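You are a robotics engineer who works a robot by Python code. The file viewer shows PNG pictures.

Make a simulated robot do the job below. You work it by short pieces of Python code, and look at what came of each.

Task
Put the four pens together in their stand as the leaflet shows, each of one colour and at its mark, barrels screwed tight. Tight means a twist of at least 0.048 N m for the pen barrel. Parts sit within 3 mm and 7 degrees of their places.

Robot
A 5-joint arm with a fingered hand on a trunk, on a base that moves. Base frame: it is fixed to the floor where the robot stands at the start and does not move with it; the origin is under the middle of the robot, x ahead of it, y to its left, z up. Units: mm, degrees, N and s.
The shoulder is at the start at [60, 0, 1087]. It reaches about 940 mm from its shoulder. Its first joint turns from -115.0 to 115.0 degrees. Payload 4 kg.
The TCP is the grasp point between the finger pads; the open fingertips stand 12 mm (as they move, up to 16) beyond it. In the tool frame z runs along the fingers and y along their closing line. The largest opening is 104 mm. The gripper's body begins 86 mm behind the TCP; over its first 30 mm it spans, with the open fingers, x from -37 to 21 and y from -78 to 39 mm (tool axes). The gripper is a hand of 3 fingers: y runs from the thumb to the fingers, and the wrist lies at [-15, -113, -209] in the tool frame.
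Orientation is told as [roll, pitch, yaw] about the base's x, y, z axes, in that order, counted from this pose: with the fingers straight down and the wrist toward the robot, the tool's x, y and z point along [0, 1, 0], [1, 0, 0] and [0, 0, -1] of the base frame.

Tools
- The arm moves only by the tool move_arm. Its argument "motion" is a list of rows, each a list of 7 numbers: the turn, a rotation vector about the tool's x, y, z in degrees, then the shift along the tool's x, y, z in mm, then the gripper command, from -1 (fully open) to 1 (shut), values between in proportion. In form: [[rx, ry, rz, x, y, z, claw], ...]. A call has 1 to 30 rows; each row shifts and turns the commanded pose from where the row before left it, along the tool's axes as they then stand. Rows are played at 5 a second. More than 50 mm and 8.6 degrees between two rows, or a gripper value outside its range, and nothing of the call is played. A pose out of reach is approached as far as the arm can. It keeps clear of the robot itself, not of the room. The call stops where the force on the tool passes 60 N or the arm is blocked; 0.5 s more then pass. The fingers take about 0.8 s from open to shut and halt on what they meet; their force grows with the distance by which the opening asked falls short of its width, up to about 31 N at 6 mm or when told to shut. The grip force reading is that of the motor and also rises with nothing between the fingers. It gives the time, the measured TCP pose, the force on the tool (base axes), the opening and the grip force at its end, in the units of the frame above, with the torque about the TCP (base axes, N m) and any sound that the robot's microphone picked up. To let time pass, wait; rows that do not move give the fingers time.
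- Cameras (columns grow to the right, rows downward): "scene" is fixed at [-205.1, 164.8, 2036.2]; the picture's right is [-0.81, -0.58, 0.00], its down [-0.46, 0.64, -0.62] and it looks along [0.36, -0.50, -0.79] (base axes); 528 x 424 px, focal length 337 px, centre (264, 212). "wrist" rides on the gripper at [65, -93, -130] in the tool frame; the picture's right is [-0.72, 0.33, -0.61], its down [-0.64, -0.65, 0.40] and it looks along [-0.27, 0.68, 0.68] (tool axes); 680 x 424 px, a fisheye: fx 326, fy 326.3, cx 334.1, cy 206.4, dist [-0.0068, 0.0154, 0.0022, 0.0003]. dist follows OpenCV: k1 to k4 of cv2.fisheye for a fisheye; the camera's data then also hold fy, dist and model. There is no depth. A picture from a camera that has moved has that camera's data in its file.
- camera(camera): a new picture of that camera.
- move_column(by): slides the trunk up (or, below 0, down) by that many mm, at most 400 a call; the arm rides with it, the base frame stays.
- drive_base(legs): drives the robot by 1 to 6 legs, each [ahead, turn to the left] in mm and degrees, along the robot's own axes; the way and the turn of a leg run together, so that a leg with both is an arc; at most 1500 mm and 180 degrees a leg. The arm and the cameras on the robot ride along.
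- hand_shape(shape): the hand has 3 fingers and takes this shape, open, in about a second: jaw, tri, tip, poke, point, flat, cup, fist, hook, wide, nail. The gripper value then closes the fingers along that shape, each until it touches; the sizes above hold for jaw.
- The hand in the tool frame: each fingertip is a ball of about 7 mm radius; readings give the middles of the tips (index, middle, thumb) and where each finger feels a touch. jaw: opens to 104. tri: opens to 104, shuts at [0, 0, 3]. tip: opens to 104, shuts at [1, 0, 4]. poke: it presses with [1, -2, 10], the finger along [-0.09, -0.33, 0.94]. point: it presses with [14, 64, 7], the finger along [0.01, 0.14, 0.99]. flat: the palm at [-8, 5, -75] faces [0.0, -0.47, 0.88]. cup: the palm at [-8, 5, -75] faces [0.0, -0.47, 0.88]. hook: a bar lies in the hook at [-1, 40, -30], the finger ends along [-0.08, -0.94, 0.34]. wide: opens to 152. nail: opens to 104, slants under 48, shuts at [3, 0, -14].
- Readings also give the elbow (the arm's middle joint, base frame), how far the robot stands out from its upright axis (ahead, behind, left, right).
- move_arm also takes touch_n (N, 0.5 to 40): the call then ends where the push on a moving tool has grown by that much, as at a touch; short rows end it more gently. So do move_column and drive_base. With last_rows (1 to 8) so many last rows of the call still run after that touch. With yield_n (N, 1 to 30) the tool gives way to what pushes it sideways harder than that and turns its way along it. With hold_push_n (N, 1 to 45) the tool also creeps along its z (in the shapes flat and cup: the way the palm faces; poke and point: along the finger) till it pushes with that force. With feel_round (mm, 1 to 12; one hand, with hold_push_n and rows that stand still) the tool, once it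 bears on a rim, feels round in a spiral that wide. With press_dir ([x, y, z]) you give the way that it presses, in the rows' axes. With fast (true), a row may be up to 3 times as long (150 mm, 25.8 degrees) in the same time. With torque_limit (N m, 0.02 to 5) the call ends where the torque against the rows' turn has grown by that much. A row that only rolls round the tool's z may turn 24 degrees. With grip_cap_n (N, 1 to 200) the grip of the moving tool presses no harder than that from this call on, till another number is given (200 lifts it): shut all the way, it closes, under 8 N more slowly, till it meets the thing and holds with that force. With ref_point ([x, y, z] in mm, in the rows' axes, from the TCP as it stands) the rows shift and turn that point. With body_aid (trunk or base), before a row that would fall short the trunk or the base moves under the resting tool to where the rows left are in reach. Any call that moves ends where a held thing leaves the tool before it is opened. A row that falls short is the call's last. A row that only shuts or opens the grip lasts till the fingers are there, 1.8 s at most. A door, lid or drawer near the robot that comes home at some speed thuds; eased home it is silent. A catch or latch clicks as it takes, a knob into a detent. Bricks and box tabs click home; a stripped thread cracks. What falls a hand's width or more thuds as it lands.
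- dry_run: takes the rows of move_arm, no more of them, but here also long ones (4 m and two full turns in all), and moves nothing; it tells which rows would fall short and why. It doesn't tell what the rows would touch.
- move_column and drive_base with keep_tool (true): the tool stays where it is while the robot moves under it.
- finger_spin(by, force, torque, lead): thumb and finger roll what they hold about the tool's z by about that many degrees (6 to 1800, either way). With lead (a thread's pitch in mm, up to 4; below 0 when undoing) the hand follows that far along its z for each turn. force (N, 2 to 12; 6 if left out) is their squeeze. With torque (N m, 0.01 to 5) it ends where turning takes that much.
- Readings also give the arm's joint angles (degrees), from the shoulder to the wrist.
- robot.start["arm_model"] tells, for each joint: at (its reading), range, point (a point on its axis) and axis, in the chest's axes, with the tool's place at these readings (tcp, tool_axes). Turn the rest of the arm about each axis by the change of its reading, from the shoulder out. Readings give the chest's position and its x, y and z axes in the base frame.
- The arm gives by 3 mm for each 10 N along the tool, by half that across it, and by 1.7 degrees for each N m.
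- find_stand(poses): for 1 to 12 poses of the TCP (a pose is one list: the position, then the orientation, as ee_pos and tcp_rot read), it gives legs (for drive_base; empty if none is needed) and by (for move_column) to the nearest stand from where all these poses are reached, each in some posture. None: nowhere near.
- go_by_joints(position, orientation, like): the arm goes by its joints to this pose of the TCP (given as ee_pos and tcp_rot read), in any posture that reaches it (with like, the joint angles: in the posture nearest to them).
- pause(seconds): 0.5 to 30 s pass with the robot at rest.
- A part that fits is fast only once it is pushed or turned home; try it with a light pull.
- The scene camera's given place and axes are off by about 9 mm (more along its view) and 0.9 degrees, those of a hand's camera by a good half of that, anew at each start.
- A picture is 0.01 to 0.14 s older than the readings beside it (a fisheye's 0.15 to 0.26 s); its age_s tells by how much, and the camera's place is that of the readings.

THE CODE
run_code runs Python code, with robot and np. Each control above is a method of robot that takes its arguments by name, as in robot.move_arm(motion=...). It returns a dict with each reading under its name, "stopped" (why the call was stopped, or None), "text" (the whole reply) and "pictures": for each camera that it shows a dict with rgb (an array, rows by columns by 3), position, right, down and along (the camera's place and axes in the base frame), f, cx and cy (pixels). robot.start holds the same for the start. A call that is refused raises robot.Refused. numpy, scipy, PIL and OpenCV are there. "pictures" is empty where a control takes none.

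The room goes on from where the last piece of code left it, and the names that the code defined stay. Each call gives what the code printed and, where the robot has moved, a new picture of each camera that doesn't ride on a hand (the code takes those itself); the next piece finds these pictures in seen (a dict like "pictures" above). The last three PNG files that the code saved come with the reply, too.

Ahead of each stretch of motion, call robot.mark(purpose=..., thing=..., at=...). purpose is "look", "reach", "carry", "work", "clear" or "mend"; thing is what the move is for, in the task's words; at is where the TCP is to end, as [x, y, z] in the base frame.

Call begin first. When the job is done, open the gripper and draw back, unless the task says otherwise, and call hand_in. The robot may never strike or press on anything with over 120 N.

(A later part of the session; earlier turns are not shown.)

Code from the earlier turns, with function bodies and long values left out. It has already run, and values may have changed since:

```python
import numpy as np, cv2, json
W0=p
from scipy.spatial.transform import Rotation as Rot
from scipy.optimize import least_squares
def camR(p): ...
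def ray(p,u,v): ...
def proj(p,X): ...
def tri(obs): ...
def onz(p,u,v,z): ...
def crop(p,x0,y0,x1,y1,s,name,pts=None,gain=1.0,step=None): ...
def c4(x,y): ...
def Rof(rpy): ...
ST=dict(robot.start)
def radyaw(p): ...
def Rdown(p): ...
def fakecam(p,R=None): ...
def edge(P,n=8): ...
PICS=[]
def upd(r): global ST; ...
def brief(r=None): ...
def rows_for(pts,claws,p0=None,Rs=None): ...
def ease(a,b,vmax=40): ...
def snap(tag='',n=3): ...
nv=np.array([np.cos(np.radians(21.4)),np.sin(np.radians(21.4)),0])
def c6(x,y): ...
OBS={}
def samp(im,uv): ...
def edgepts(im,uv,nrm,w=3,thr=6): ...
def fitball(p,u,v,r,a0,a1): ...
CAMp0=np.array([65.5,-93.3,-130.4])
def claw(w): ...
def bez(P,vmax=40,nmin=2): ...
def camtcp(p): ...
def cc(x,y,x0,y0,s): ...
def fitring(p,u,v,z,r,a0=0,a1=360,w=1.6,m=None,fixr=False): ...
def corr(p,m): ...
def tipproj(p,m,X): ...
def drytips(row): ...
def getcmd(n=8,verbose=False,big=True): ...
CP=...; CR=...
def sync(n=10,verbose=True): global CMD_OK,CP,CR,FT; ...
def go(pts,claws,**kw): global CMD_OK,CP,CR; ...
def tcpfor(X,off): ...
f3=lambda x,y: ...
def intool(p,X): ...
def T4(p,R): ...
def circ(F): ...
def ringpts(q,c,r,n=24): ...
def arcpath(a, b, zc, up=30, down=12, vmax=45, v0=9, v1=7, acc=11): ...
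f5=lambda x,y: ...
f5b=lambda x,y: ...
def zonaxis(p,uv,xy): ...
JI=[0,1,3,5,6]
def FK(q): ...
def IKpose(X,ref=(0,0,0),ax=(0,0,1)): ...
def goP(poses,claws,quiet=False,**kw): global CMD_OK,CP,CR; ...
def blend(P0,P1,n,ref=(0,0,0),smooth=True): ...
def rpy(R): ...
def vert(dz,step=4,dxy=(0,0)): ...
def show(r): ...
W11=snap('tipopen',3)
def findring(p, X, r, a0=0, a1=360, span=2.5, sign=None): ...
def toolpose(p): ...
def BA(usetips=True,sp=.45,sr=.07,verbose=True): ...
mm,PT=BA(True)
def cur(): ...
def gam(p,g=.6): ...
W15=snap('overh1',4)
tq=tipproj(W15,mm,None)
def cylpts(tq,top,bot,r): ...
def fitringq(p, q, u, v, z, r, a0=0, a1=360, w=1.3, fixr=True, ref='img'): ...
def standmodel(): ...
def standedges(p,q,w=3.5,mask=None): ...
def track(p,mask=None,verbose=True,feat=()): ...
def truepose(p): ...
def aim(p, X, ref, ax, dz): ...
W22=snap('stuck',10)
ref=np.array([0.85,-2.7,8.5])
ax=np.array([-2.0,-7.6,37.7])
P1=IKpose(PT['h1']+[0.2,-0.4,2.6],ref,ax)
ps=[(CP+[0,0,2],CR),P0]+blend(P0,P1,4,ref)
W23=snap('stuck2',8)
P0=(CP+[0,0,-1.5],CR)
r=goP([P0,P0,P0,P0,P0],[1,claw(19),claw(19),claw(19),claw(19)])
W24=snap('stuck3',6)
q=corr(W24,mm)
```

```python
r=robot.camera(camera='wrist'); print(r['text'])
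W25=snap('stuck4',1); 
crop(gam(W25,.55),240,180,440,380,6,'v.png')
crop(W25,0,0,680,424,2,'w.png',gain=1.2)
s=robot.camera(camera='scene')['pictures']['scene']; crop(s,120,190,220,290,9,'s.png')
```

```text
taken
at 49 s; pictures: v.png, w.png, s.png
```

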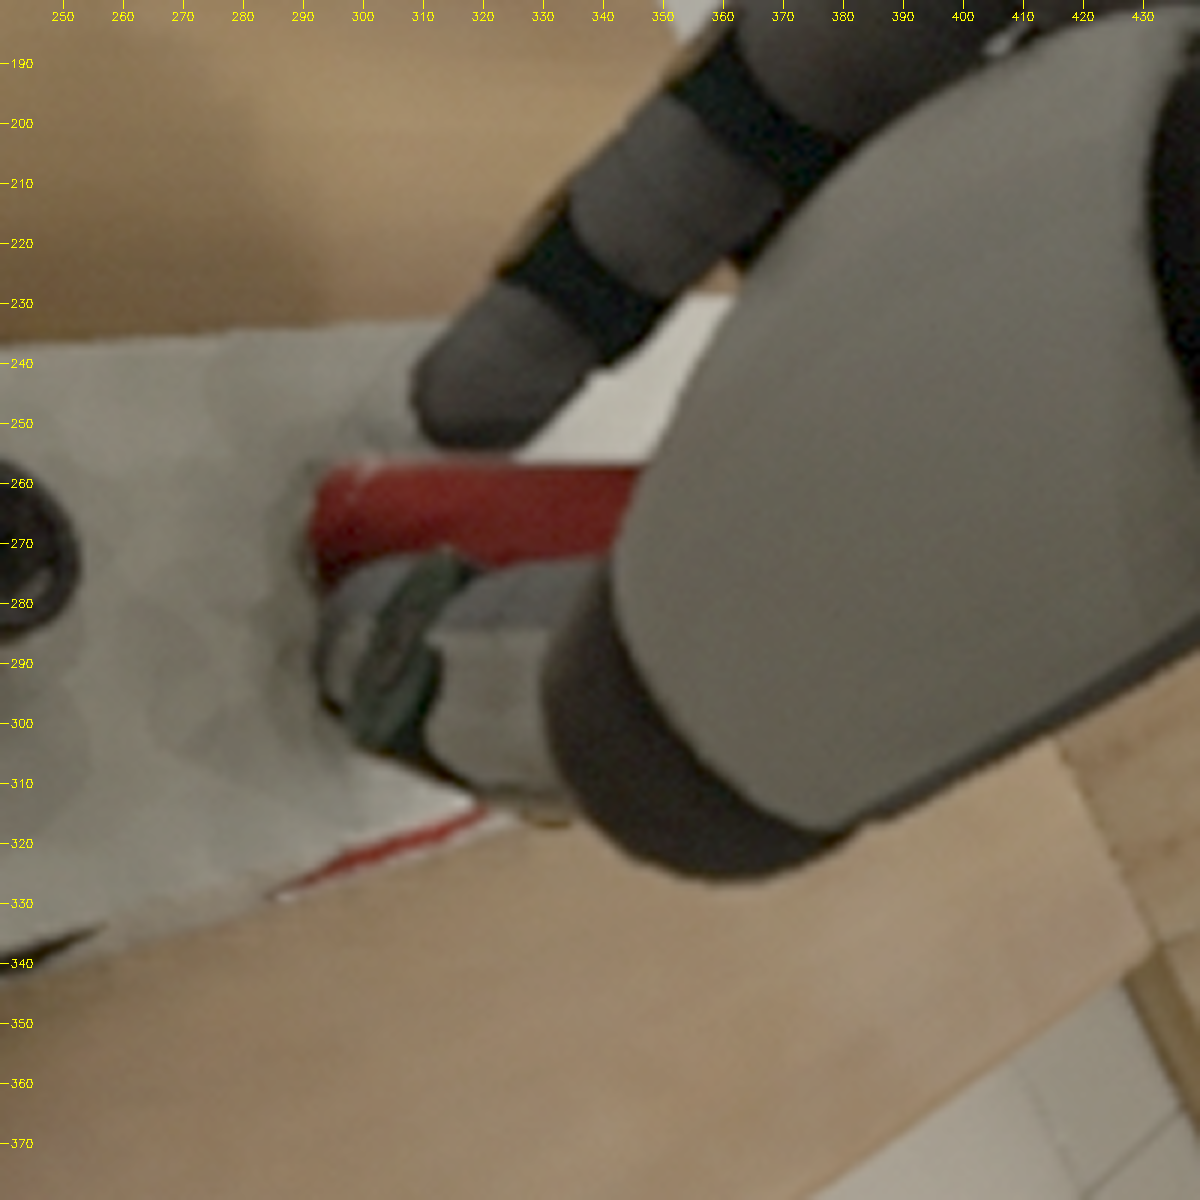

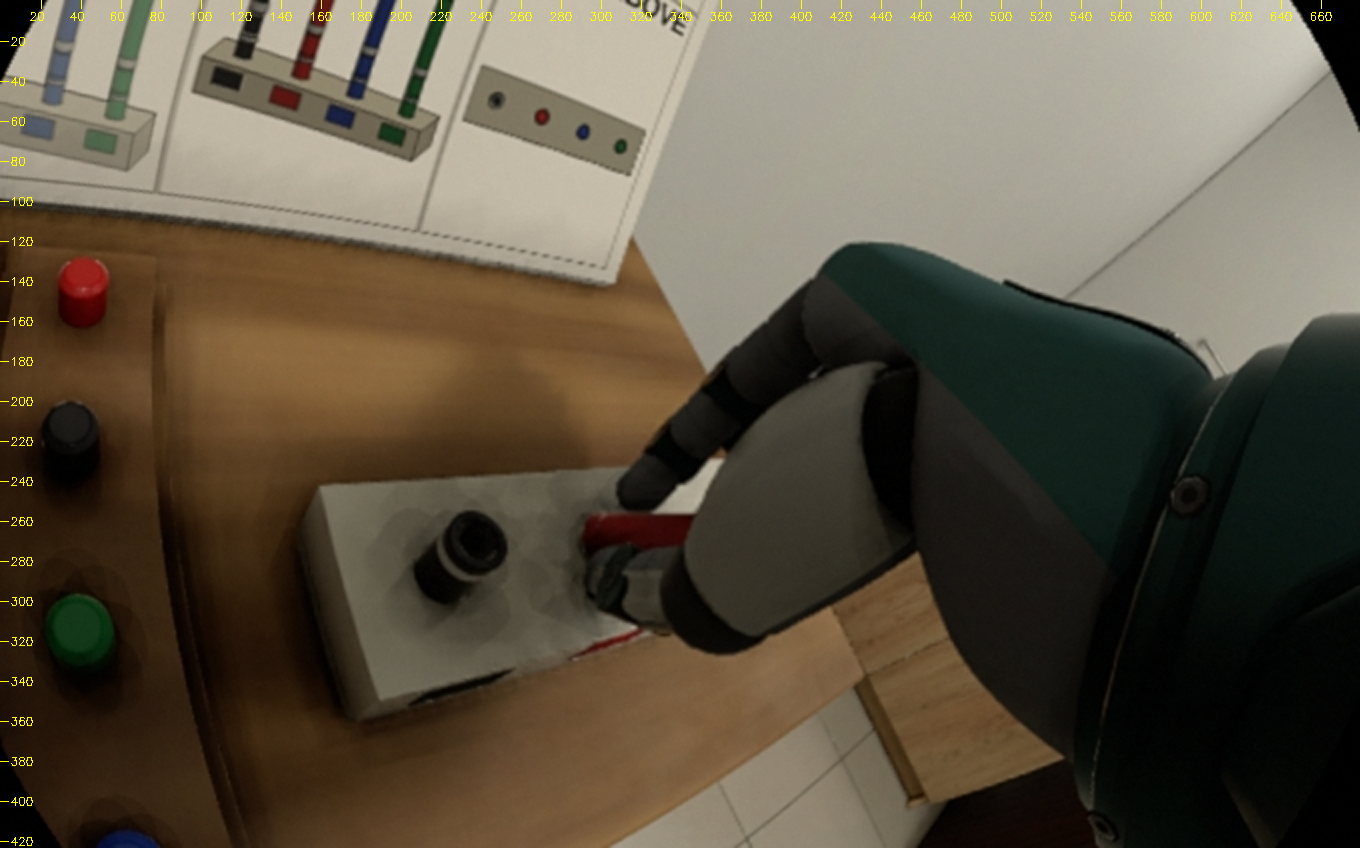

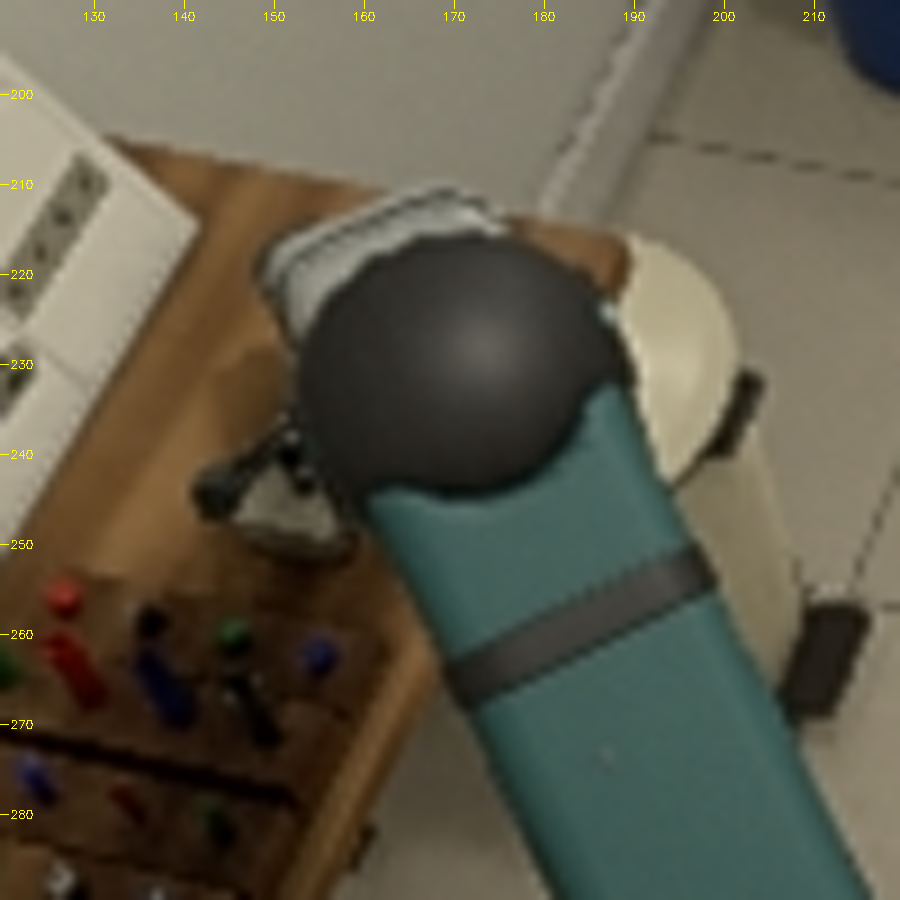

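```python
W25=snap('stuck4',16); track(W25); q=corr(W25,mm); t,R=truepose(W25)
crop(gam(W25,.6),275,225,375,305,14,'v.png',pts=np.vstack([ringpts(q,PT['h1'],7.4,16)]))
uv=np.c_[np.arange(304,346,2.),np.full(21,256.5)]
E,g=edgepts(W25['rgb'],uv,np.tile([0,1.],(21,1)),2.5,2); print(E.T)
for z in (836.9,):
    print(onz(q,302,268,z)-PT['h1'],onz(q,345,268,z)-PT['h1'])
print('cam',q['position']-PT['h1'],'tips',t+np.array(ST['fingertips'])@R.T-PT['h1'],standmodel())
crop(W25,100,200,400,380,5,'w.png',gain=1.3)
```

```text
track dp [ 0.57  0.7   1.05  0.02  0.01 -0.15] sd [0.18 0.08 0.27] {'back': (43, -0.02), 'front': (18, 0.05), 'left': (23, -0.0)}
[[304.  306.  308.  310.  312.  314.  316.  318.  320.  322.  324.  326.  328.  330.  332.  334.  336.  338.  340.  342.  344. ]
 [257.7 257.5 257.1 256.8 254.4 254.6 254.7 254.7 254.7 254.7 254.7 254.5 256.6 256.5 256.5 256.5 256.5 256.5 256.5 256.5 256.5]]
[-0.94  3.88  7.01] [  6.42 -28.86   7.01]
cam [-83.7   99.24 129.33] tips [[ 14.58  -6.94  12.89]
 [-17.16  -5.88  69.45]
 [-11.53   1.24   7.64]] (array([ 683.03, -268.93,  829.9 ]), array([ 0.36, -0.93,  0.  ]), array([0.93, 0.36, 0.  ]))
at 49 s; pictures: v.png, w.png
```

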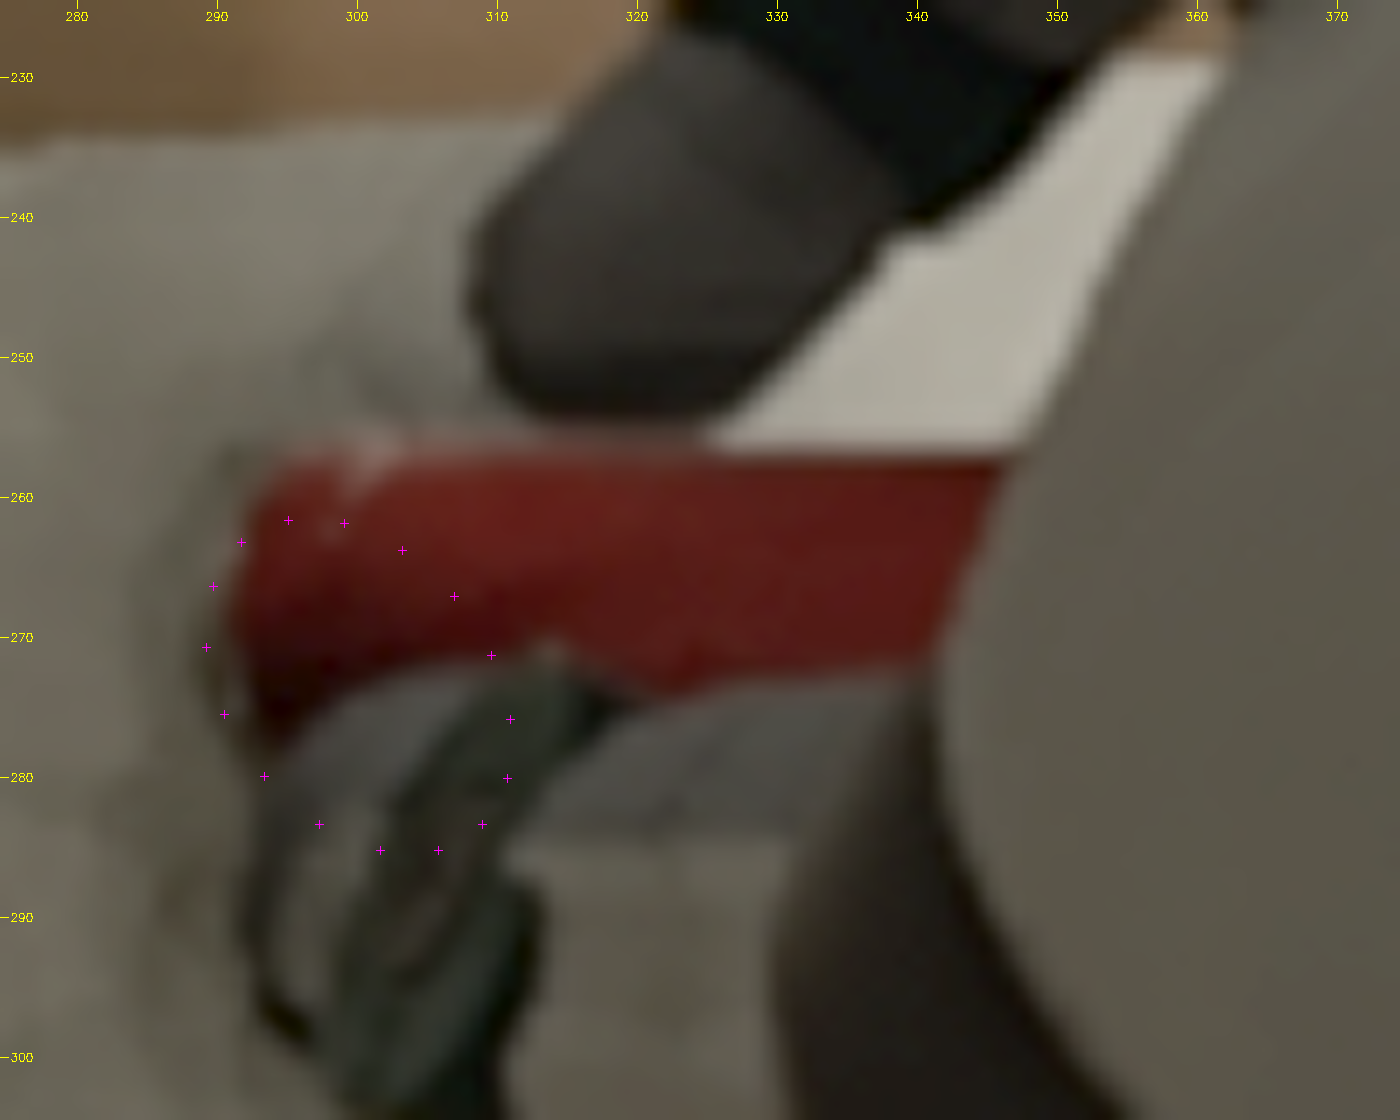

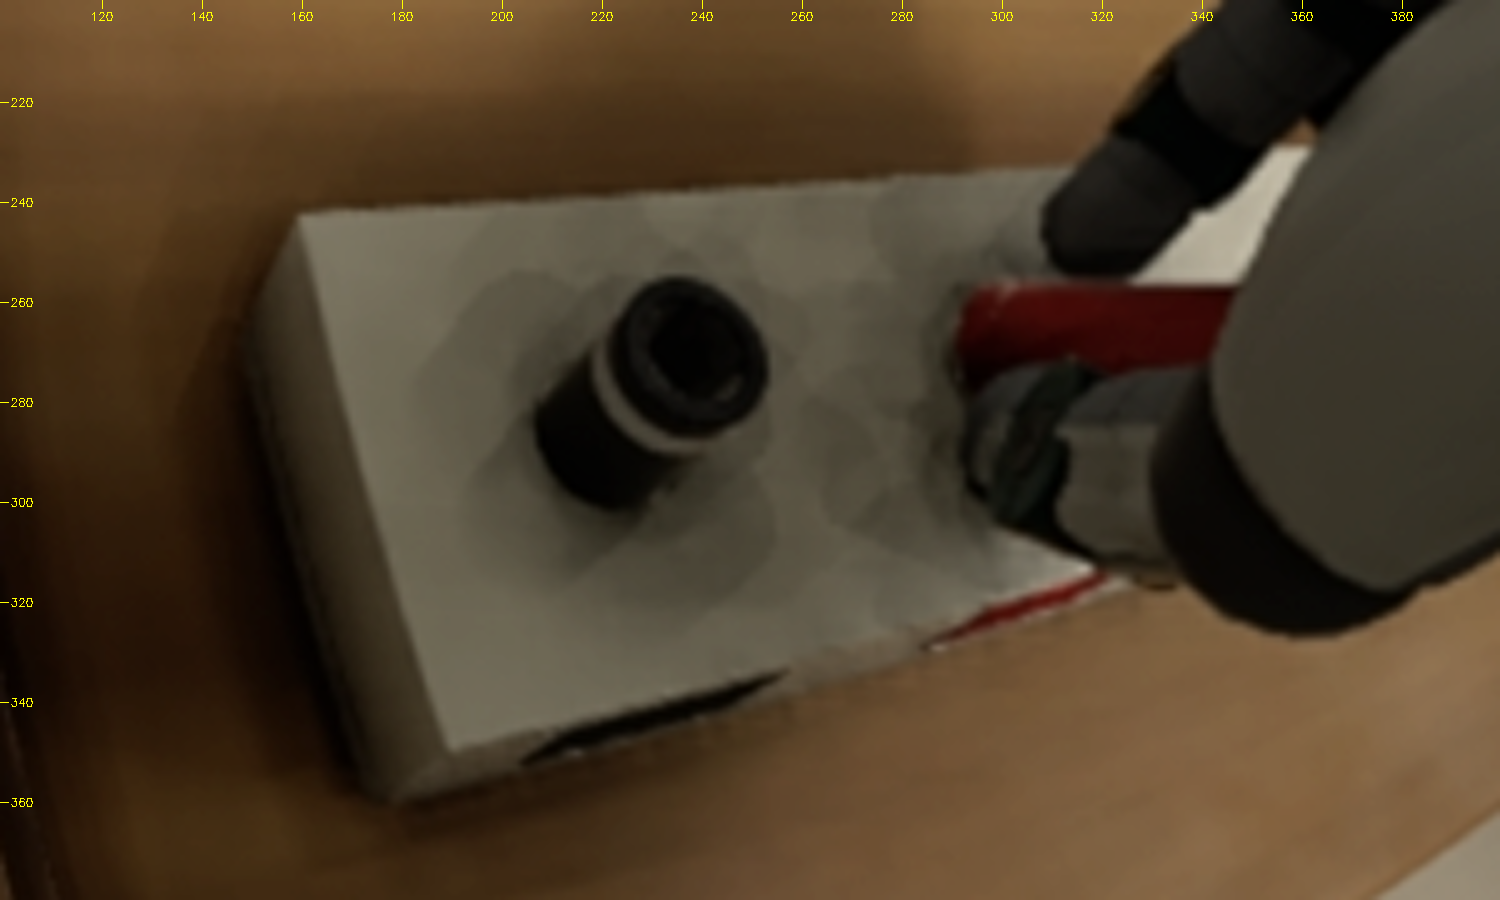

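```python
a_=np.array([-0.25,-0.56,0.79])
P0=(CP+[0,0,2.0],CR)
ps=[P0,(P0[0]+a_*2.5,CR),(P0[0]+a_*5,CR)]
r=goP(ps+[ps[-1]]*2,claw(19)); show(r)
p1=snap('x',1); PICS.pop()
W26=snap('stuck5',8); track(W26); q=corr(W26,mm); t,R=truepose(W26)
print('tips',t+np.array(ST['fingertips'])@R.T-PT['h1'])
crop(gam(W26,.6),275,225,375,305,14,'v.png',pts=np.vstack([ringpts(q,PT['h1'],7.4,16)]))
```

```text
t 50.2 pos [673.0, -251.5, 846.0] rot [2.8, -11.4, -26.9] F [-0.7, 0.2, 0.0] T [0.0, 0.0, 0.01] w 17.7 ff 0.0 stop None
    mean force: [-0.14, 0.07, 0.24] | fingertips: [[-0.2, 16.2, 4.2], [-8.4, -5.5, -51.2], [-1.1, -16.0, 3.3]]
track dp [ 0.19  0.23 -0.89  0.01  0.01 -0.05] sd [0.16 0.07 0.27] {'back': (47, -0.0), 'front': (21, -0.04), 'left': (23, -0.0)}
tips [[ 14.38 -11.9   15.01]
 [-19.24  -7.15  64.55]
 [-14.37   1.55   9.46]]
at 50 s; pictures: scene, v.png
```

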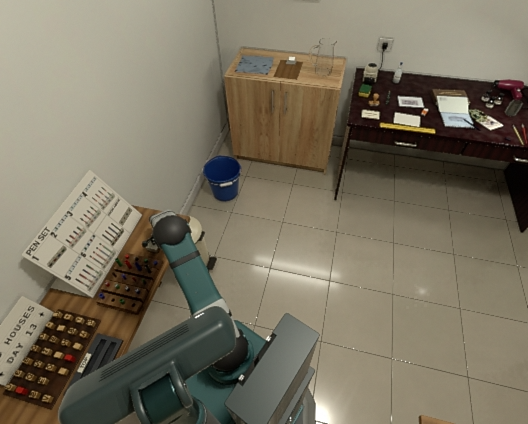

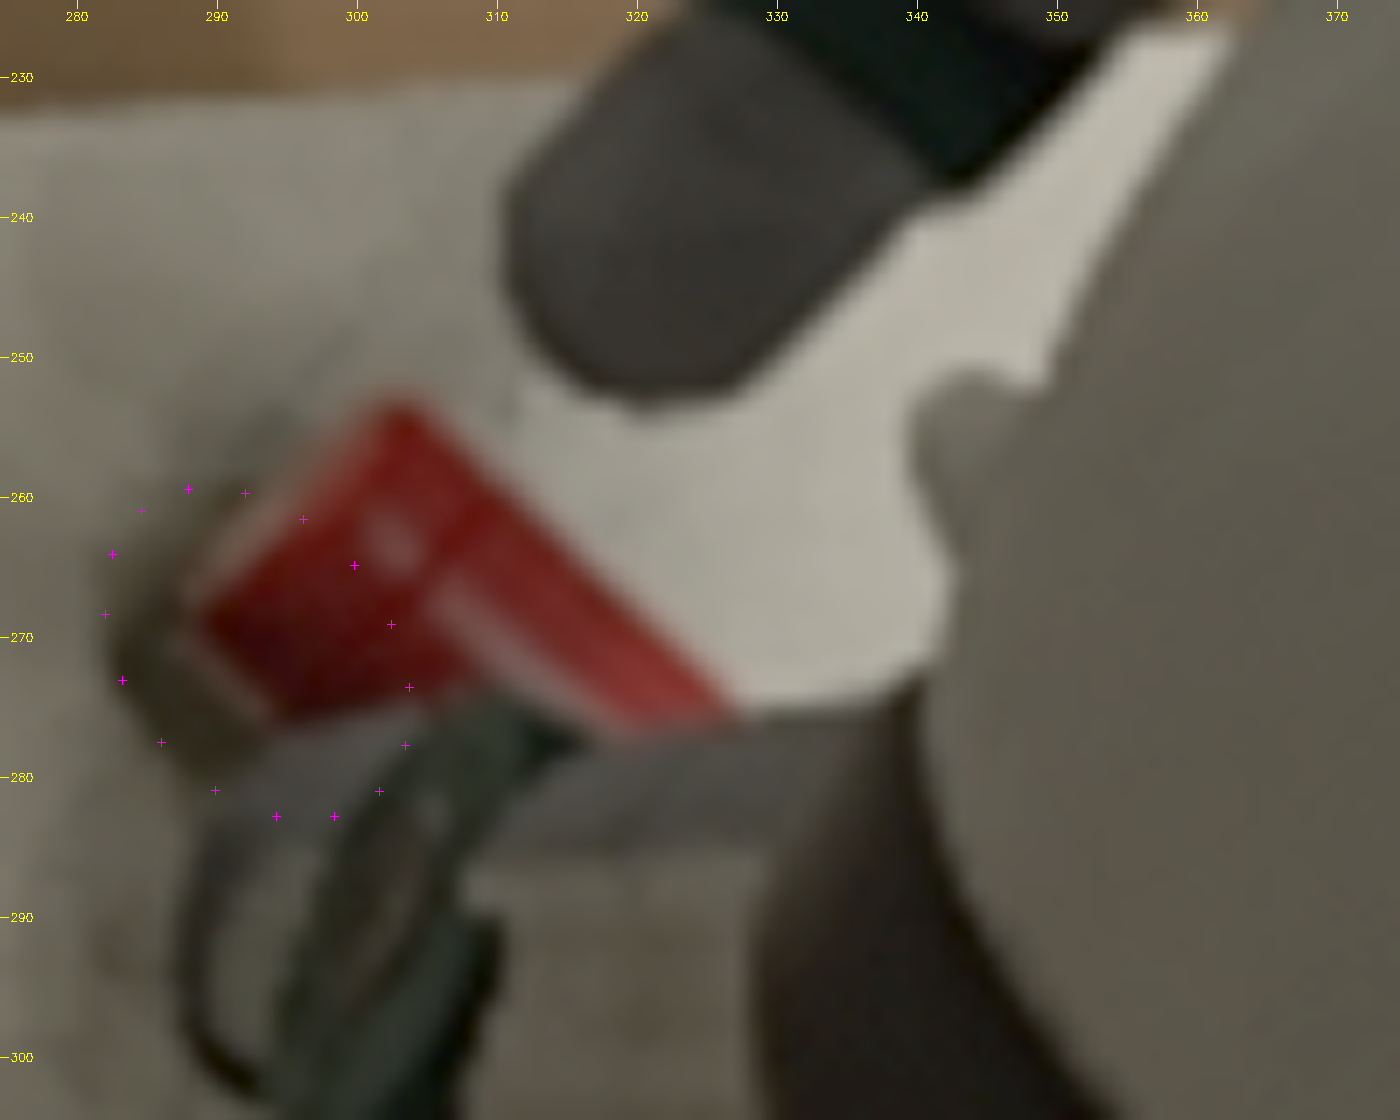

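```python
q=corr(W26,mm); t,R=truepose(W26); c_,t_,n_=standmodel()
a=np.array([305,253.5]);b=np.array([326,274]);uv=np.linspace(a,b,16);nr=np.array([.7,-.71])
E,g=edgepts(W26['rgb'],uv,np.tile(nr,(16,1)),2.5,2)
def capres(x):
    B=PT['h1']+[x[0],x[1],7]; d=np.array([np.cos(x[2]),np.sin(x[2]),0]); r=[]
    for e in E:
        o,v=ray(q,*e); nn=np.cross(v,d); nn/=np.linalg.norm(nn); r.append(abs((B-o)@nn)-7)
    o,v=ray(q,295,260.8); X=o+v*(B[2]-o[2])/v[2]; r+=list((X-B)[:2]*.5)
    return np.array(r)
f=least_squares(capres,[0,3,np.radians(-116)],loss='soft_l1',f_scale=.2); print(f.x[:2],np.degrees(f.x[2]),f.fun)
CB=PT['h1']+[*f.x[:2],7]; CD=np.array([np.cos(f.x[2]),np.sin(f.x[2]),0])
for s in (0,20,25,40): X=CB+s*CD; print(s,X,'stand t,n',(X-PT['h1'])@t_,(X-PT['h1'])@n_,'tool',R.T@(X-t))
def IKq(X,ref,ax,q0=None):
    ax=np.array(ax,float);ax/=np.linalg.norm(ax)
    f=least_squares(lambda q:np.r_[FK(q)[0]+FK(q)[1]@ref-X,300*(FK(q)[1]@ax-[0,0,-1])],q0 if q0 is not None else [ST['joint angles'][j] for j in JI]); return f.x
q0=None
for al in (0,15,30,45,60,75,85):
    ax=[np.sin(np.radians(al)),0,np.cos(np.radians(al))]; q0=IKq(PT['h1']+[0,0,16],np.array([.5,0,3]),ax,q0); p_,R_=FK(q0); cam=p_+R_@(CAMp0+mm[:3]); wr=p_+R_@[-15,-113,-209]
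    print(al,q0,rpy(R_),'cam',cam,round(cam@nv),'wrist',wr)
```

```text
[1.89 3.42] -126.01591091297973 [-0.23  0.09 -0.03 -0.2   0.   -0.01  0.14 -0.03  0.06 -0.06 -0.02  0.07 -0.    0.09 -0.04 -0.06  0.21 -0.12]
0 [ 675.93 -242.27  836.89] stand t,n -2.5067520062834436 2.9947696869414737 tool [ 7.63 -3.08  8.86]
20 [ 664.17 -258.44  836.89] stand t,n 8.349328200730064 -13.802418248510403 tool [-12.06  -6.23   7.25]
25 [ 661.23 -262.49  836.89] stand t,n 11.063348252483491 -18.0017152323733 tool [-16.98  -7.02   6.85]
40 [ 652.41 -274.62  836.89] stand t,n 19.20540840774369 -30.5996061839622 tool [-31.74  -9.38   5.65]
0 [23.21 47.35 88.84  6.82 -0.01] [ -0.    0.  -23.2] cam [ 608.97 -154.12  984.51] 511 wrist [ 564.08 -215.41 1057.89]
15 [ 21.78  46.84  90.53   3.11 -24.01] [-15.    -0.    -2.82] cam [ 582.83 -148.67  964.63] 488 wrist [ 563.14 -200.27 1054.68]
30 [ 20.6   45.76  96.65  -8.65 -43.82] [-30.     0.    12.97] cam [ 553.69 -150.26  936.67] 461 wrist [ 543.15 -180.82 1037.24]
45 [ 19.8   46.18 103.36 -25.16 -58.97] [-45.    -0.    23.38] cam [ 530.71 -155.79  902.52] 437 wrist [ 515.18 -163.   1006.76]
60 [ 19.26  49.38 107.95 -43.79 -70.84] [-60.    -0.    29.71] cam [ 516.77 -163.53  864.51] 421 wrist [ 488.74 -148.96  965.32]
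75 [ 18.9   55.45 108.98 -62.49 -80.84] [-75.     0.    33.15] cam [ 512.28 -173.32  825.24] 414 wrist [ 469.66 -139.37  915.74]
85 [ 18.71  60.71 107.37 -74.09 -86.99] [-85.    -0.    34.18] cam [ 514.28 -181.09  799.67] 413 wrist [ 462.67 -135.57  879.81]
at 50 s; pictures: none, as the robot has not moved
```

```python
REFm=np.array([0.3,0,3.4]); al=np.radians(14)
P1=IKpose(CB+23*CD+[0,0,2.0],REFm,[-np.sin(al),-0.055,np.cos(al)]); print(P1[0],rpy(P1[1]))
ps=blend((CP,CR),P1,6,REFm)
nrm=np.array([-CD[1],CD[0],0])
for p_,R_ in ps: print([( ((p_+R_@np.array(k)-CB)@CD).round(1),((p_+R_@np.array(k)-CB)@nrm).round(1),((p_+R_@np.array(k))[2]-829.9).round(1)) for k in ([0,19,4],[0,-19.3,3.1])])
r=goP(ps+[ps[-1]]*2,claw(25),touch_n=3); show(r)
W27=snap('stuck6',6); track(W27); q=corr(W27,mm); t,R=truepose(W27)
T=t+np.array(ST['fingertips'])@R.T; print('tips s,n,z',np.c_[(T-CB)@CD,(T-CB)@nrm,T[:,2]-829.9])
def cyl3(q,B,d,L,r):
    e1=np.cross(d,[0,0,1.]) if abs(d[2])<.9 else np.cross(d,[1,0,0.]); e1/=np.linalg.norm(e1); e2=np.cross(d,e1); a=np.linspace(0,2*np.pi,16,endpoint=False)
    ring=r*(np.cos(a)[:,None]*e1+np.sin(a)[:,None]*e2); return proj(q,np.vstack([B+ring,B+L*d+ring]))
crop(gam(W27,.6),255,205,375,325,10,'v.png',pts=cyl3(q,CB,CD,40,7))
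```

```text
[ 661.53 -261.57  842.12] [ 14.    -3.15 -42.6 ]
[(np.float64(6.4), np.float64(21.7), np.float64(15.3)), (np.float64(11.7), np.float64(-15.7), np.float64(8.9))]
[(np.float64(10.2), np.float64(21.2), np.float64(14.2)), (np.float64(13.6), np.float64(-16.6), np.float64(8.7))]
[(np.float64(15.2), np.float64(20.6), np.float64(12.7)), (np.float64(16.0), np.float64(-17.5), np.float64(8.4))]
[(np.float64(20.1), np.float64(19.8), np.float64(11.1)), (np.float64(18.5), np.float64(-18.4), np.float64(8.3))]
[(np.float64(23.8), np.float64(19.1), np.float64(9.9)), (np.float64(20.4), np.float64(-19.0), np.float64(8.2))]
[(np.float64(25.3), np.float64(18.9), np.float64(9.4)), (np.float64(21.1), np.float64(-19.2), np.float64(8.2))]
t 52.0 pos [662.7, -262.0, 843.5] rot [14.1, -3.0, -42.6] F [0.7, 0.3, -0.1] T [0.04, -0.04, -0.02] w 25.3 ff 0.1 stop None
    mean force: [-0.13, -0.08, -0.06] | fingertips: [[0.3, 19.1, 5.0], [-7.7, -3.7, -48.0], [0.2, -19.2, 2.7]]
track dp [-0.05  0.62  0.28  0.02  0.01 -0.18] sd [0.13 0.06 0.3 ] {'back': (78, -0.0), 'front': (25, -0.06), 'left': (23, 0.02)}
tips s,n,z [[ 24.19  19.25   9.75]
 [ 41.74  -8.38  57.92]
 [ 20.34 -18.92   9.92]]
at 52 s; pictures: scene, v.png
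```

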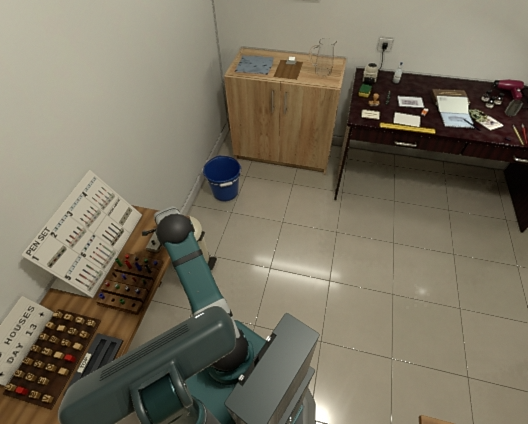

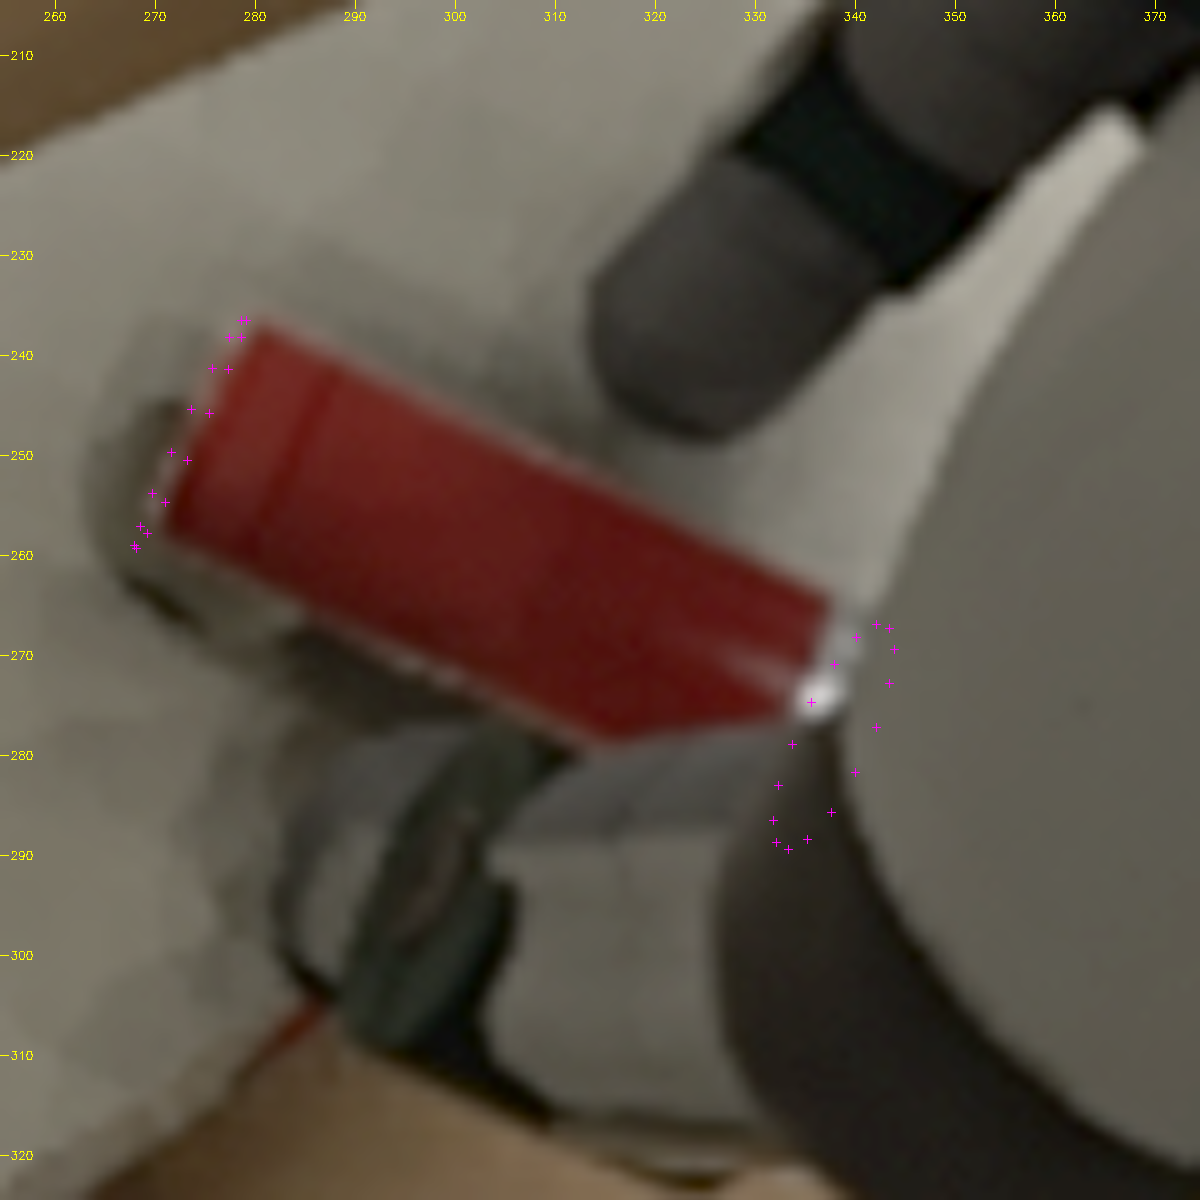

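```python
P0=(CP+[0,0,-2.1]+CD*1.5,CR)
r=goP([P0,P0,P0,P0,P0],[claw(25),claw(25),1,1,1],grip_cap_n=9); show(r)
W28=snap('stuck7',6); track(W28); q=corr(W28,mm); t,R=truepose(W28)
T=t+np.array(ST['fingertips'])@R.T; print('tips s,n,z',np.c_[(T-CB)@CD,(T-CB)@nrm,T[:,2]-829.9])
crop(gam(W28,.6),255,205,375,325,10,'v.png',pts=cyl3(q,CB+CD,CD,37.3,7))
corner=c_-100*t_-25*n_
for p,uv in ((W11,cc(132,850,215,235,9)),(W15,cc(205,827,130,200,6)),(W25,cc(378,800,100,200,5)),(W0,c4(806,542))):
    print(zonaxis(p,uv,corner))
```

```text
t 54.3 pos [662.0, -262.9, 842.2] rot [14.0, -3.0, -42.6] F [-0.1, -0.2, 0.7] T [0.01, 0.0, -0.01] w 8.7 ff 8.7 stop None
    mean force: [-0.26, 0.0, 0.78] | fingertips: [[1.1, 8.9, 3.6], [-8.5, -4.0, -55.7], [-1.0, -14.4, 3.3]] | touch: [[0.9, 3.7, 4.5], -, [-0.3, -9.2, 5.3]]
track dp [-0.57  0.39  0.54  0.02  0.01 -0.11] sd [0.14 0.06 0.31] {'back': (81, -0.0), 'front': (25, 0.05), 'left': (23, 0.03)}
tips s,n,z [[ 24.64   8.45   9.55]
 [ 46.26  -9.96  64.04]
 [ 24.02 -14.89   8.13]]
(np.float64(804.8758274828181), np.float64(0.7383143567666715))
(np.float64(806.9051358173532), np.float64(0.6854353141198694))
(np.float64(807.5312826226), np.float64(0.6523209497711872))
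(np.float64(805.8255853504816), np.float64(1.7338113059432203))
at 54 s; pictures: scene, v.png
```

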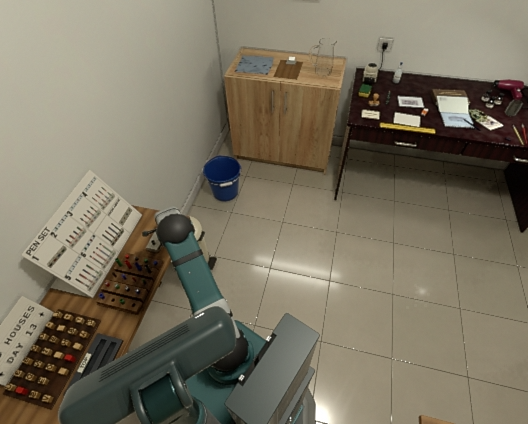

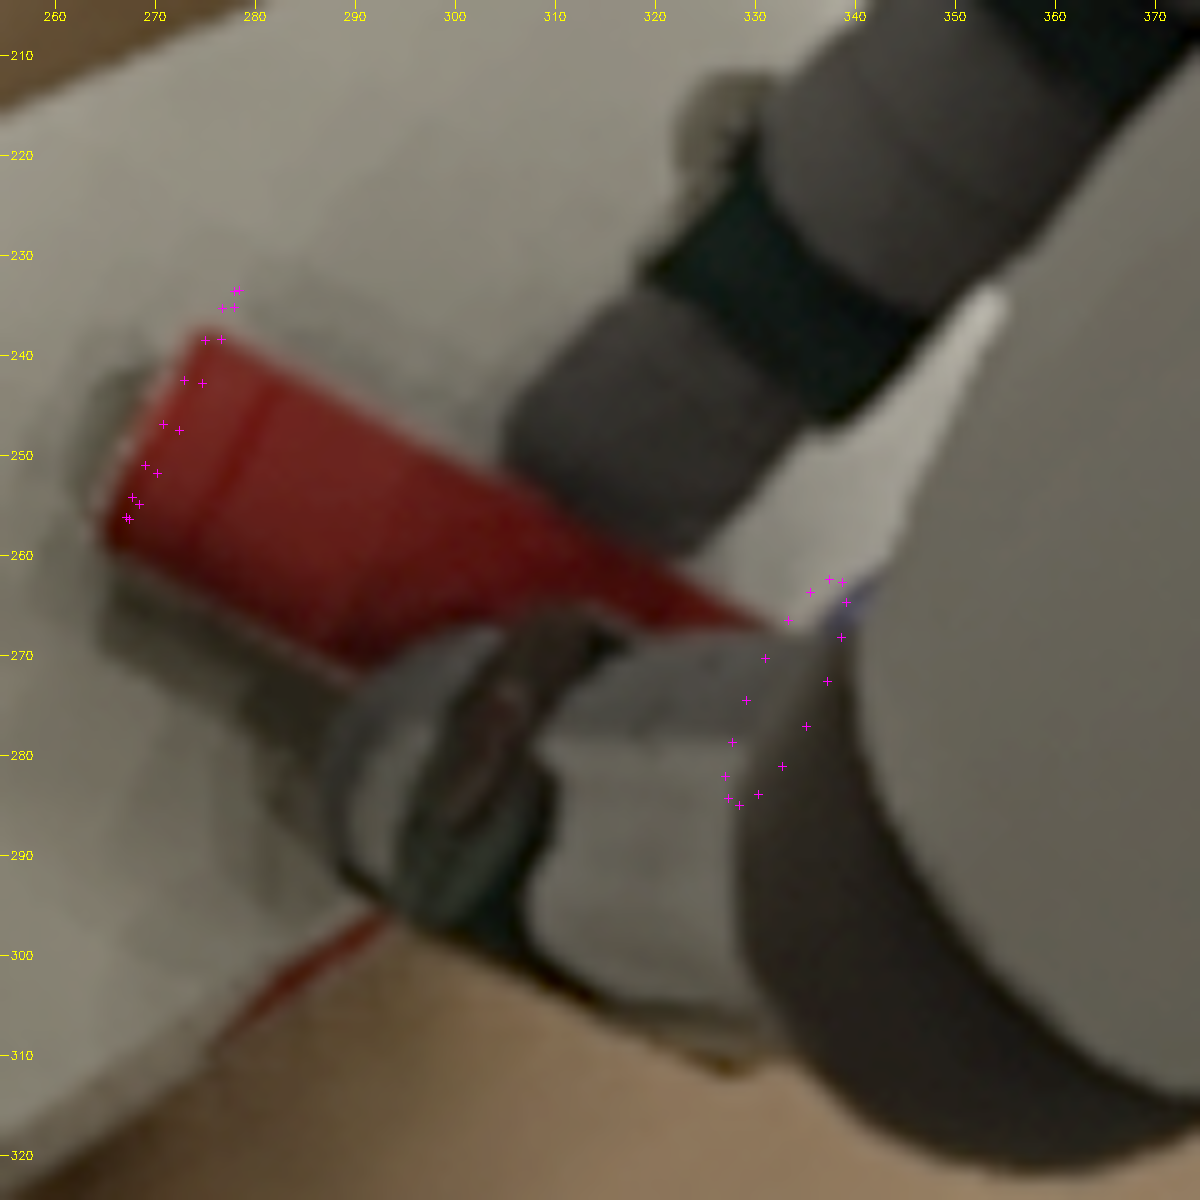

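```python
axc=R.T@(-CD); print(axc)
def IKp(X,ref,ax,q0=None):
    q=IKq(np.array(X,float),np.array(ref,float),ax,q0); p,R=FK(q); return (np.array(X)-R@np.array(ref,float),R),q
def axal(al,y=0): return [np.sin(np.radians(al)),y,np.cos(np.radians(al))]
X0=CP+CR@REFm; X1=PT['h1']+[0,0,45]
ps=[(CP+[0,0,4],CR),(CP+[0,0,11],CR)]; q0=None; Xs=X0+[0,0,11]
for s in np.linspace(0,1,16)[1:]:
    k=s*s*(3-2*s); kz=1-(1-s)**2
    X=Xs+(X1-Xs)*np.array([k,k,kz]); P,q0=IKp(X,REFm,axal(-14+54*(.5*k+.5*s),-0.055*(1-k)),q0); ps.append(P)
print([round(np.degrees(Rot.from_matrix(a[1].T@b[1]).magnitude()),1) for a,b in zip(ps,ps[1:])])
r=goP(ps+[ps[-1]]*2,1); show(r)
W29=snap('roll40',6); q=corr(W29,mm)
crop(gam(W29,.7),150,130,450,424,4,'v.png',pts=np.vstack([proj(q,list(PT.values())),proj(tq,ST['fingertips'])]))
```

```text
[ 0.97 -0.12  0.23]
[np.float64(0.0), np.float64(3.2), np.float64(4.3), np.float64(5.3), np.float64(6.1), np.float64(6.8), np.float64(7.2), np.float64(7.4), np.float64(7.3), np.float64(7.0), np.float64(6.5), np.float64(5.8), np.float64(5.1), np.float64(4.3), np.float64(3.5), np.float64(2.6)]
t 58.2 pos [674.9, -243.5, 877.4] rot [-39.8, 0.1, 20.5] F [-0.4, 0.4, -0.4] T [0.01, 0.02, -0.02] w 8.0 ff 9.2 stop None
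    mean force: [0.26, 0.29, 0.18] | fingertips: [[1.1, 8.9, 3.6], [-8.2, -2.2, -58.0], [1.0, -13.3, 3.2]] | touch: [[1.3, 4.1, 5.1], -, [0.4, -8.1, 4.8]]
at 58 s; pictures: scene, v.png
```

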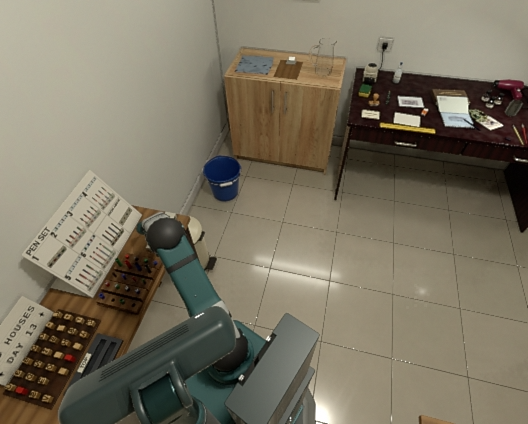

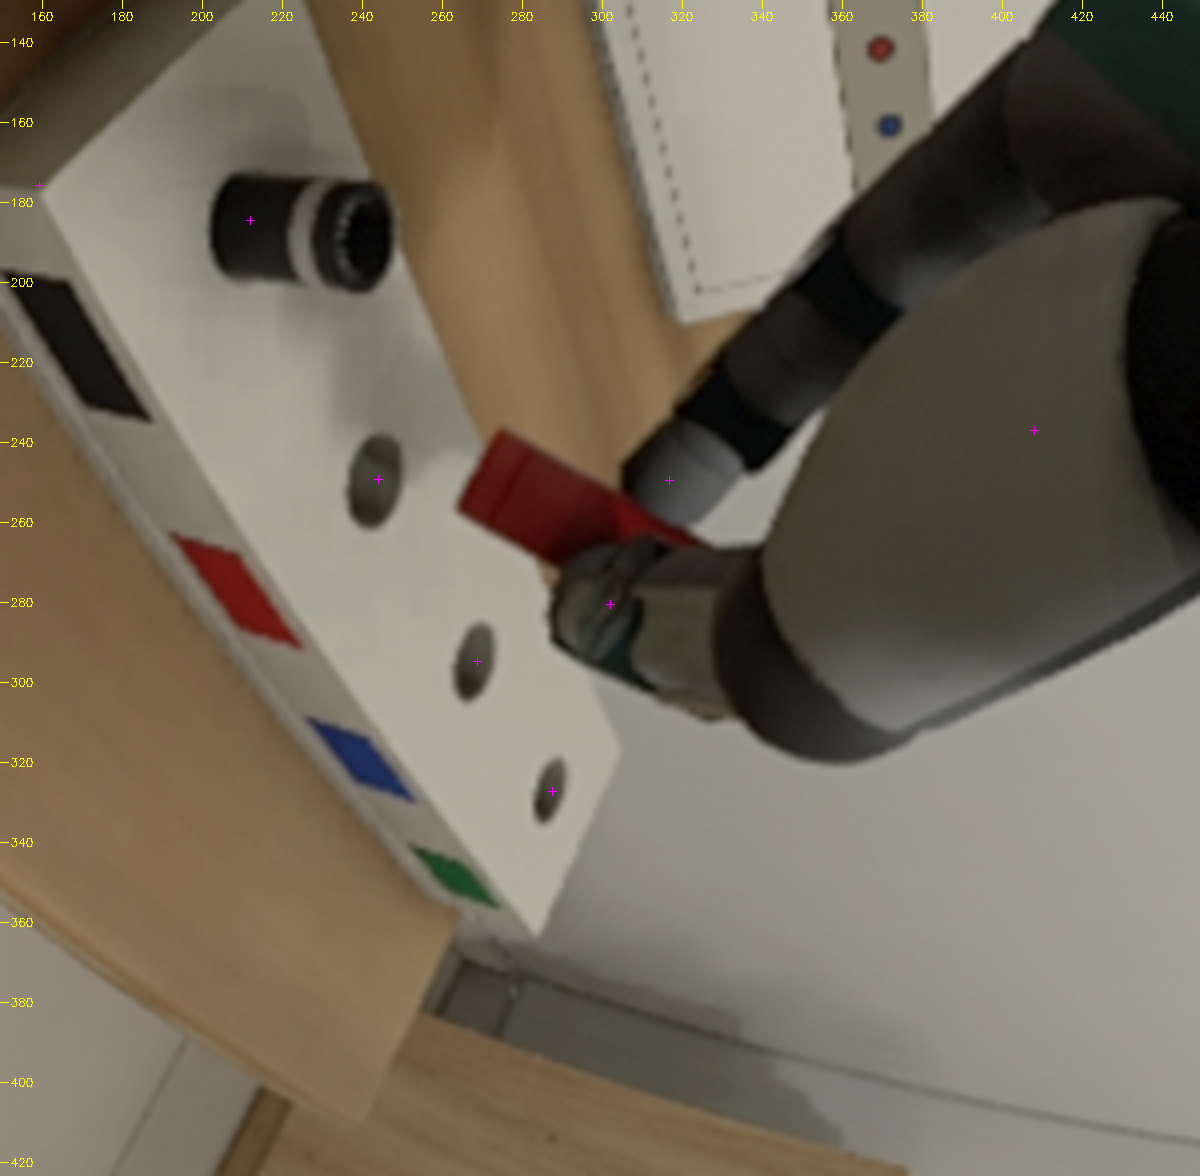

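```python
for k,uv in (('h1',(243.3,249.8)),('h2',(268,295)),('h3',(287,327.3))):
    a=fitringq(W29,q,*uv,PT[k][2],7.4,w=1.5); print(k,a); OBS[k].append((W29,*a['uv']))
OBS['stand_fl'].append((W29,*cc(41,192,150,130,4)))
OBS['h1'].append((W15,274.28,278.93)); OBS['stand_bl'].append((W15,*cc(163,298,130,200,6))); OBS['stand_fl'].append((W15,*cc(246,822,130,200,6)))
for k in ('Egreen','Eblue'):
    a=findring(W15,PT[k],4.7,sign=-1); 
    if a: OBS[k].append((W15,*a[0])); print(k,a[1]-PT[k])
OBS['c0']=[(W11,283.95,280.02),(W15,212.21,281.74)]; PT['c0']=PT['h0']+[0,0,18]
a=fitringq(W29,q,240.5,188.5,848.3,7,-80,80); print(a); OBS['c0'].append((W29,*a['uv']))
PTold=dict(PT); mmold=mm.copy()
mm,PT=BA(True); tq=tipproj(W29,mm,None)
for k in ('h0','h1','h2','h3','c0','Ablue','Agreen','stand_fl'): print(k,PT[k],PT[k]-PTold[k])
crop(gam(W29,.7),130,150,270,290,9,'v.png')
crop(gam(W29,.7),250,220,350,300,12,'w.png')
```

```text
h1 {'uv': array([243.48, 249.85]), 'c': array([ 673.27, -245.65,  829.89]), 'r': 7.4, 'sd': 0.24, 'n': 72}
h2 {'uv': array([268.3 , 294.98]), 'c': array([ 691.18, -291.67,  829.91]), 'r': 7.4, 'sd': 0.25, 'n': 72}
h3 {'uv': array([286.97, 327.17]), 'c': array([ 708.87, -337.66,  829.93]), 'r': 7.4, 'sd': 0.33, 'n': 72}
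Egreen [-0.52  0.8   0.  ]
Eblue [-0.67  0.73  0.  ]
{'uv': array([239.89, 189.06]), 'c': array([ 655.73, -199.98,  848.3 ]), 'r': 7.0, 'sd': 0.22, 'n': 30}
m [-6.64 -2.14 -4.8   0.16 -0.24 -0.15] sd [0.4  0.67 0.75 0.1  0.09 0.07] rms 0.71 max 3.6
   start [-0.68  0.06  0.46  0.08 -0.03 -0.01]
   leaf [-0.46 -0.72 -0.08 -0.01  0.03 -0.09]
   overAblack [ 0.6  -0.34  2.14  0.05 -0.03  0.01]
   overAred [ 0.13 -0.1   0.08 -0.01  0.01  0.02]
   overAblack2 [ 0.03 -0.1   0.73 -0.07  0.    0.  ]
   gripAblack [-0.31 -0.25 -0.21  0.02 -0.01  0.09]
   overh0 [ 1.32  0.68  0.3  -0.02  0.01 -0.03]
   tipopen [-0.04 -0.53 -0.2  -0.   -0.01  0.03]
   overh1 [-0.19  0.28 -0.49  0.01  0.   -0.04]
   afterh0 [ 0.33 -0.24 -1.22 -0.01  0.    0.04]
   overh0b [ 0.56  0.7   1.04  0.01 -0.01 -0.01]
   roll40 [-0.35  0.29  0.29 -0.03 -0.01 -0.  ]
tips [-1.36  1.17 -1.15  2.65  0.51 -0.24 -0.18 -0.11  0.76 -1.09  0.53 -0.04 -0.13 -0.43 -0.39 -0.8   0.06 -0.52]
h0 [ 657.06 -200.17  828.85] [ 0.95 -1.   -1.03]
h1 [ 675.08 -246.75  828.85] [ 1.04 -1.07 -1.05]
h2 [ 693.13 -293.3   828.84] [ 1.13 -1.12 -1.07]
h3 [ 711.17 -339.86  828.83] [ 1.21 -1.17 -1.09]
c0 [ 657.05 -200.28  847.5 ] [ 0.94 -1.12 -0.38]
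Ablue [639.04  81.9  845.6 ] [ 0.8  -0.26 -0.77]
Agreen [558.38  50.81 845.63] [ 0.64 -0.31 -0.77]
stand_fl [ 624.8  -186.03  828.44] [ 0.84 -0.86 -0.8 ]
at 58 s; pictures: v.png, w.png
```

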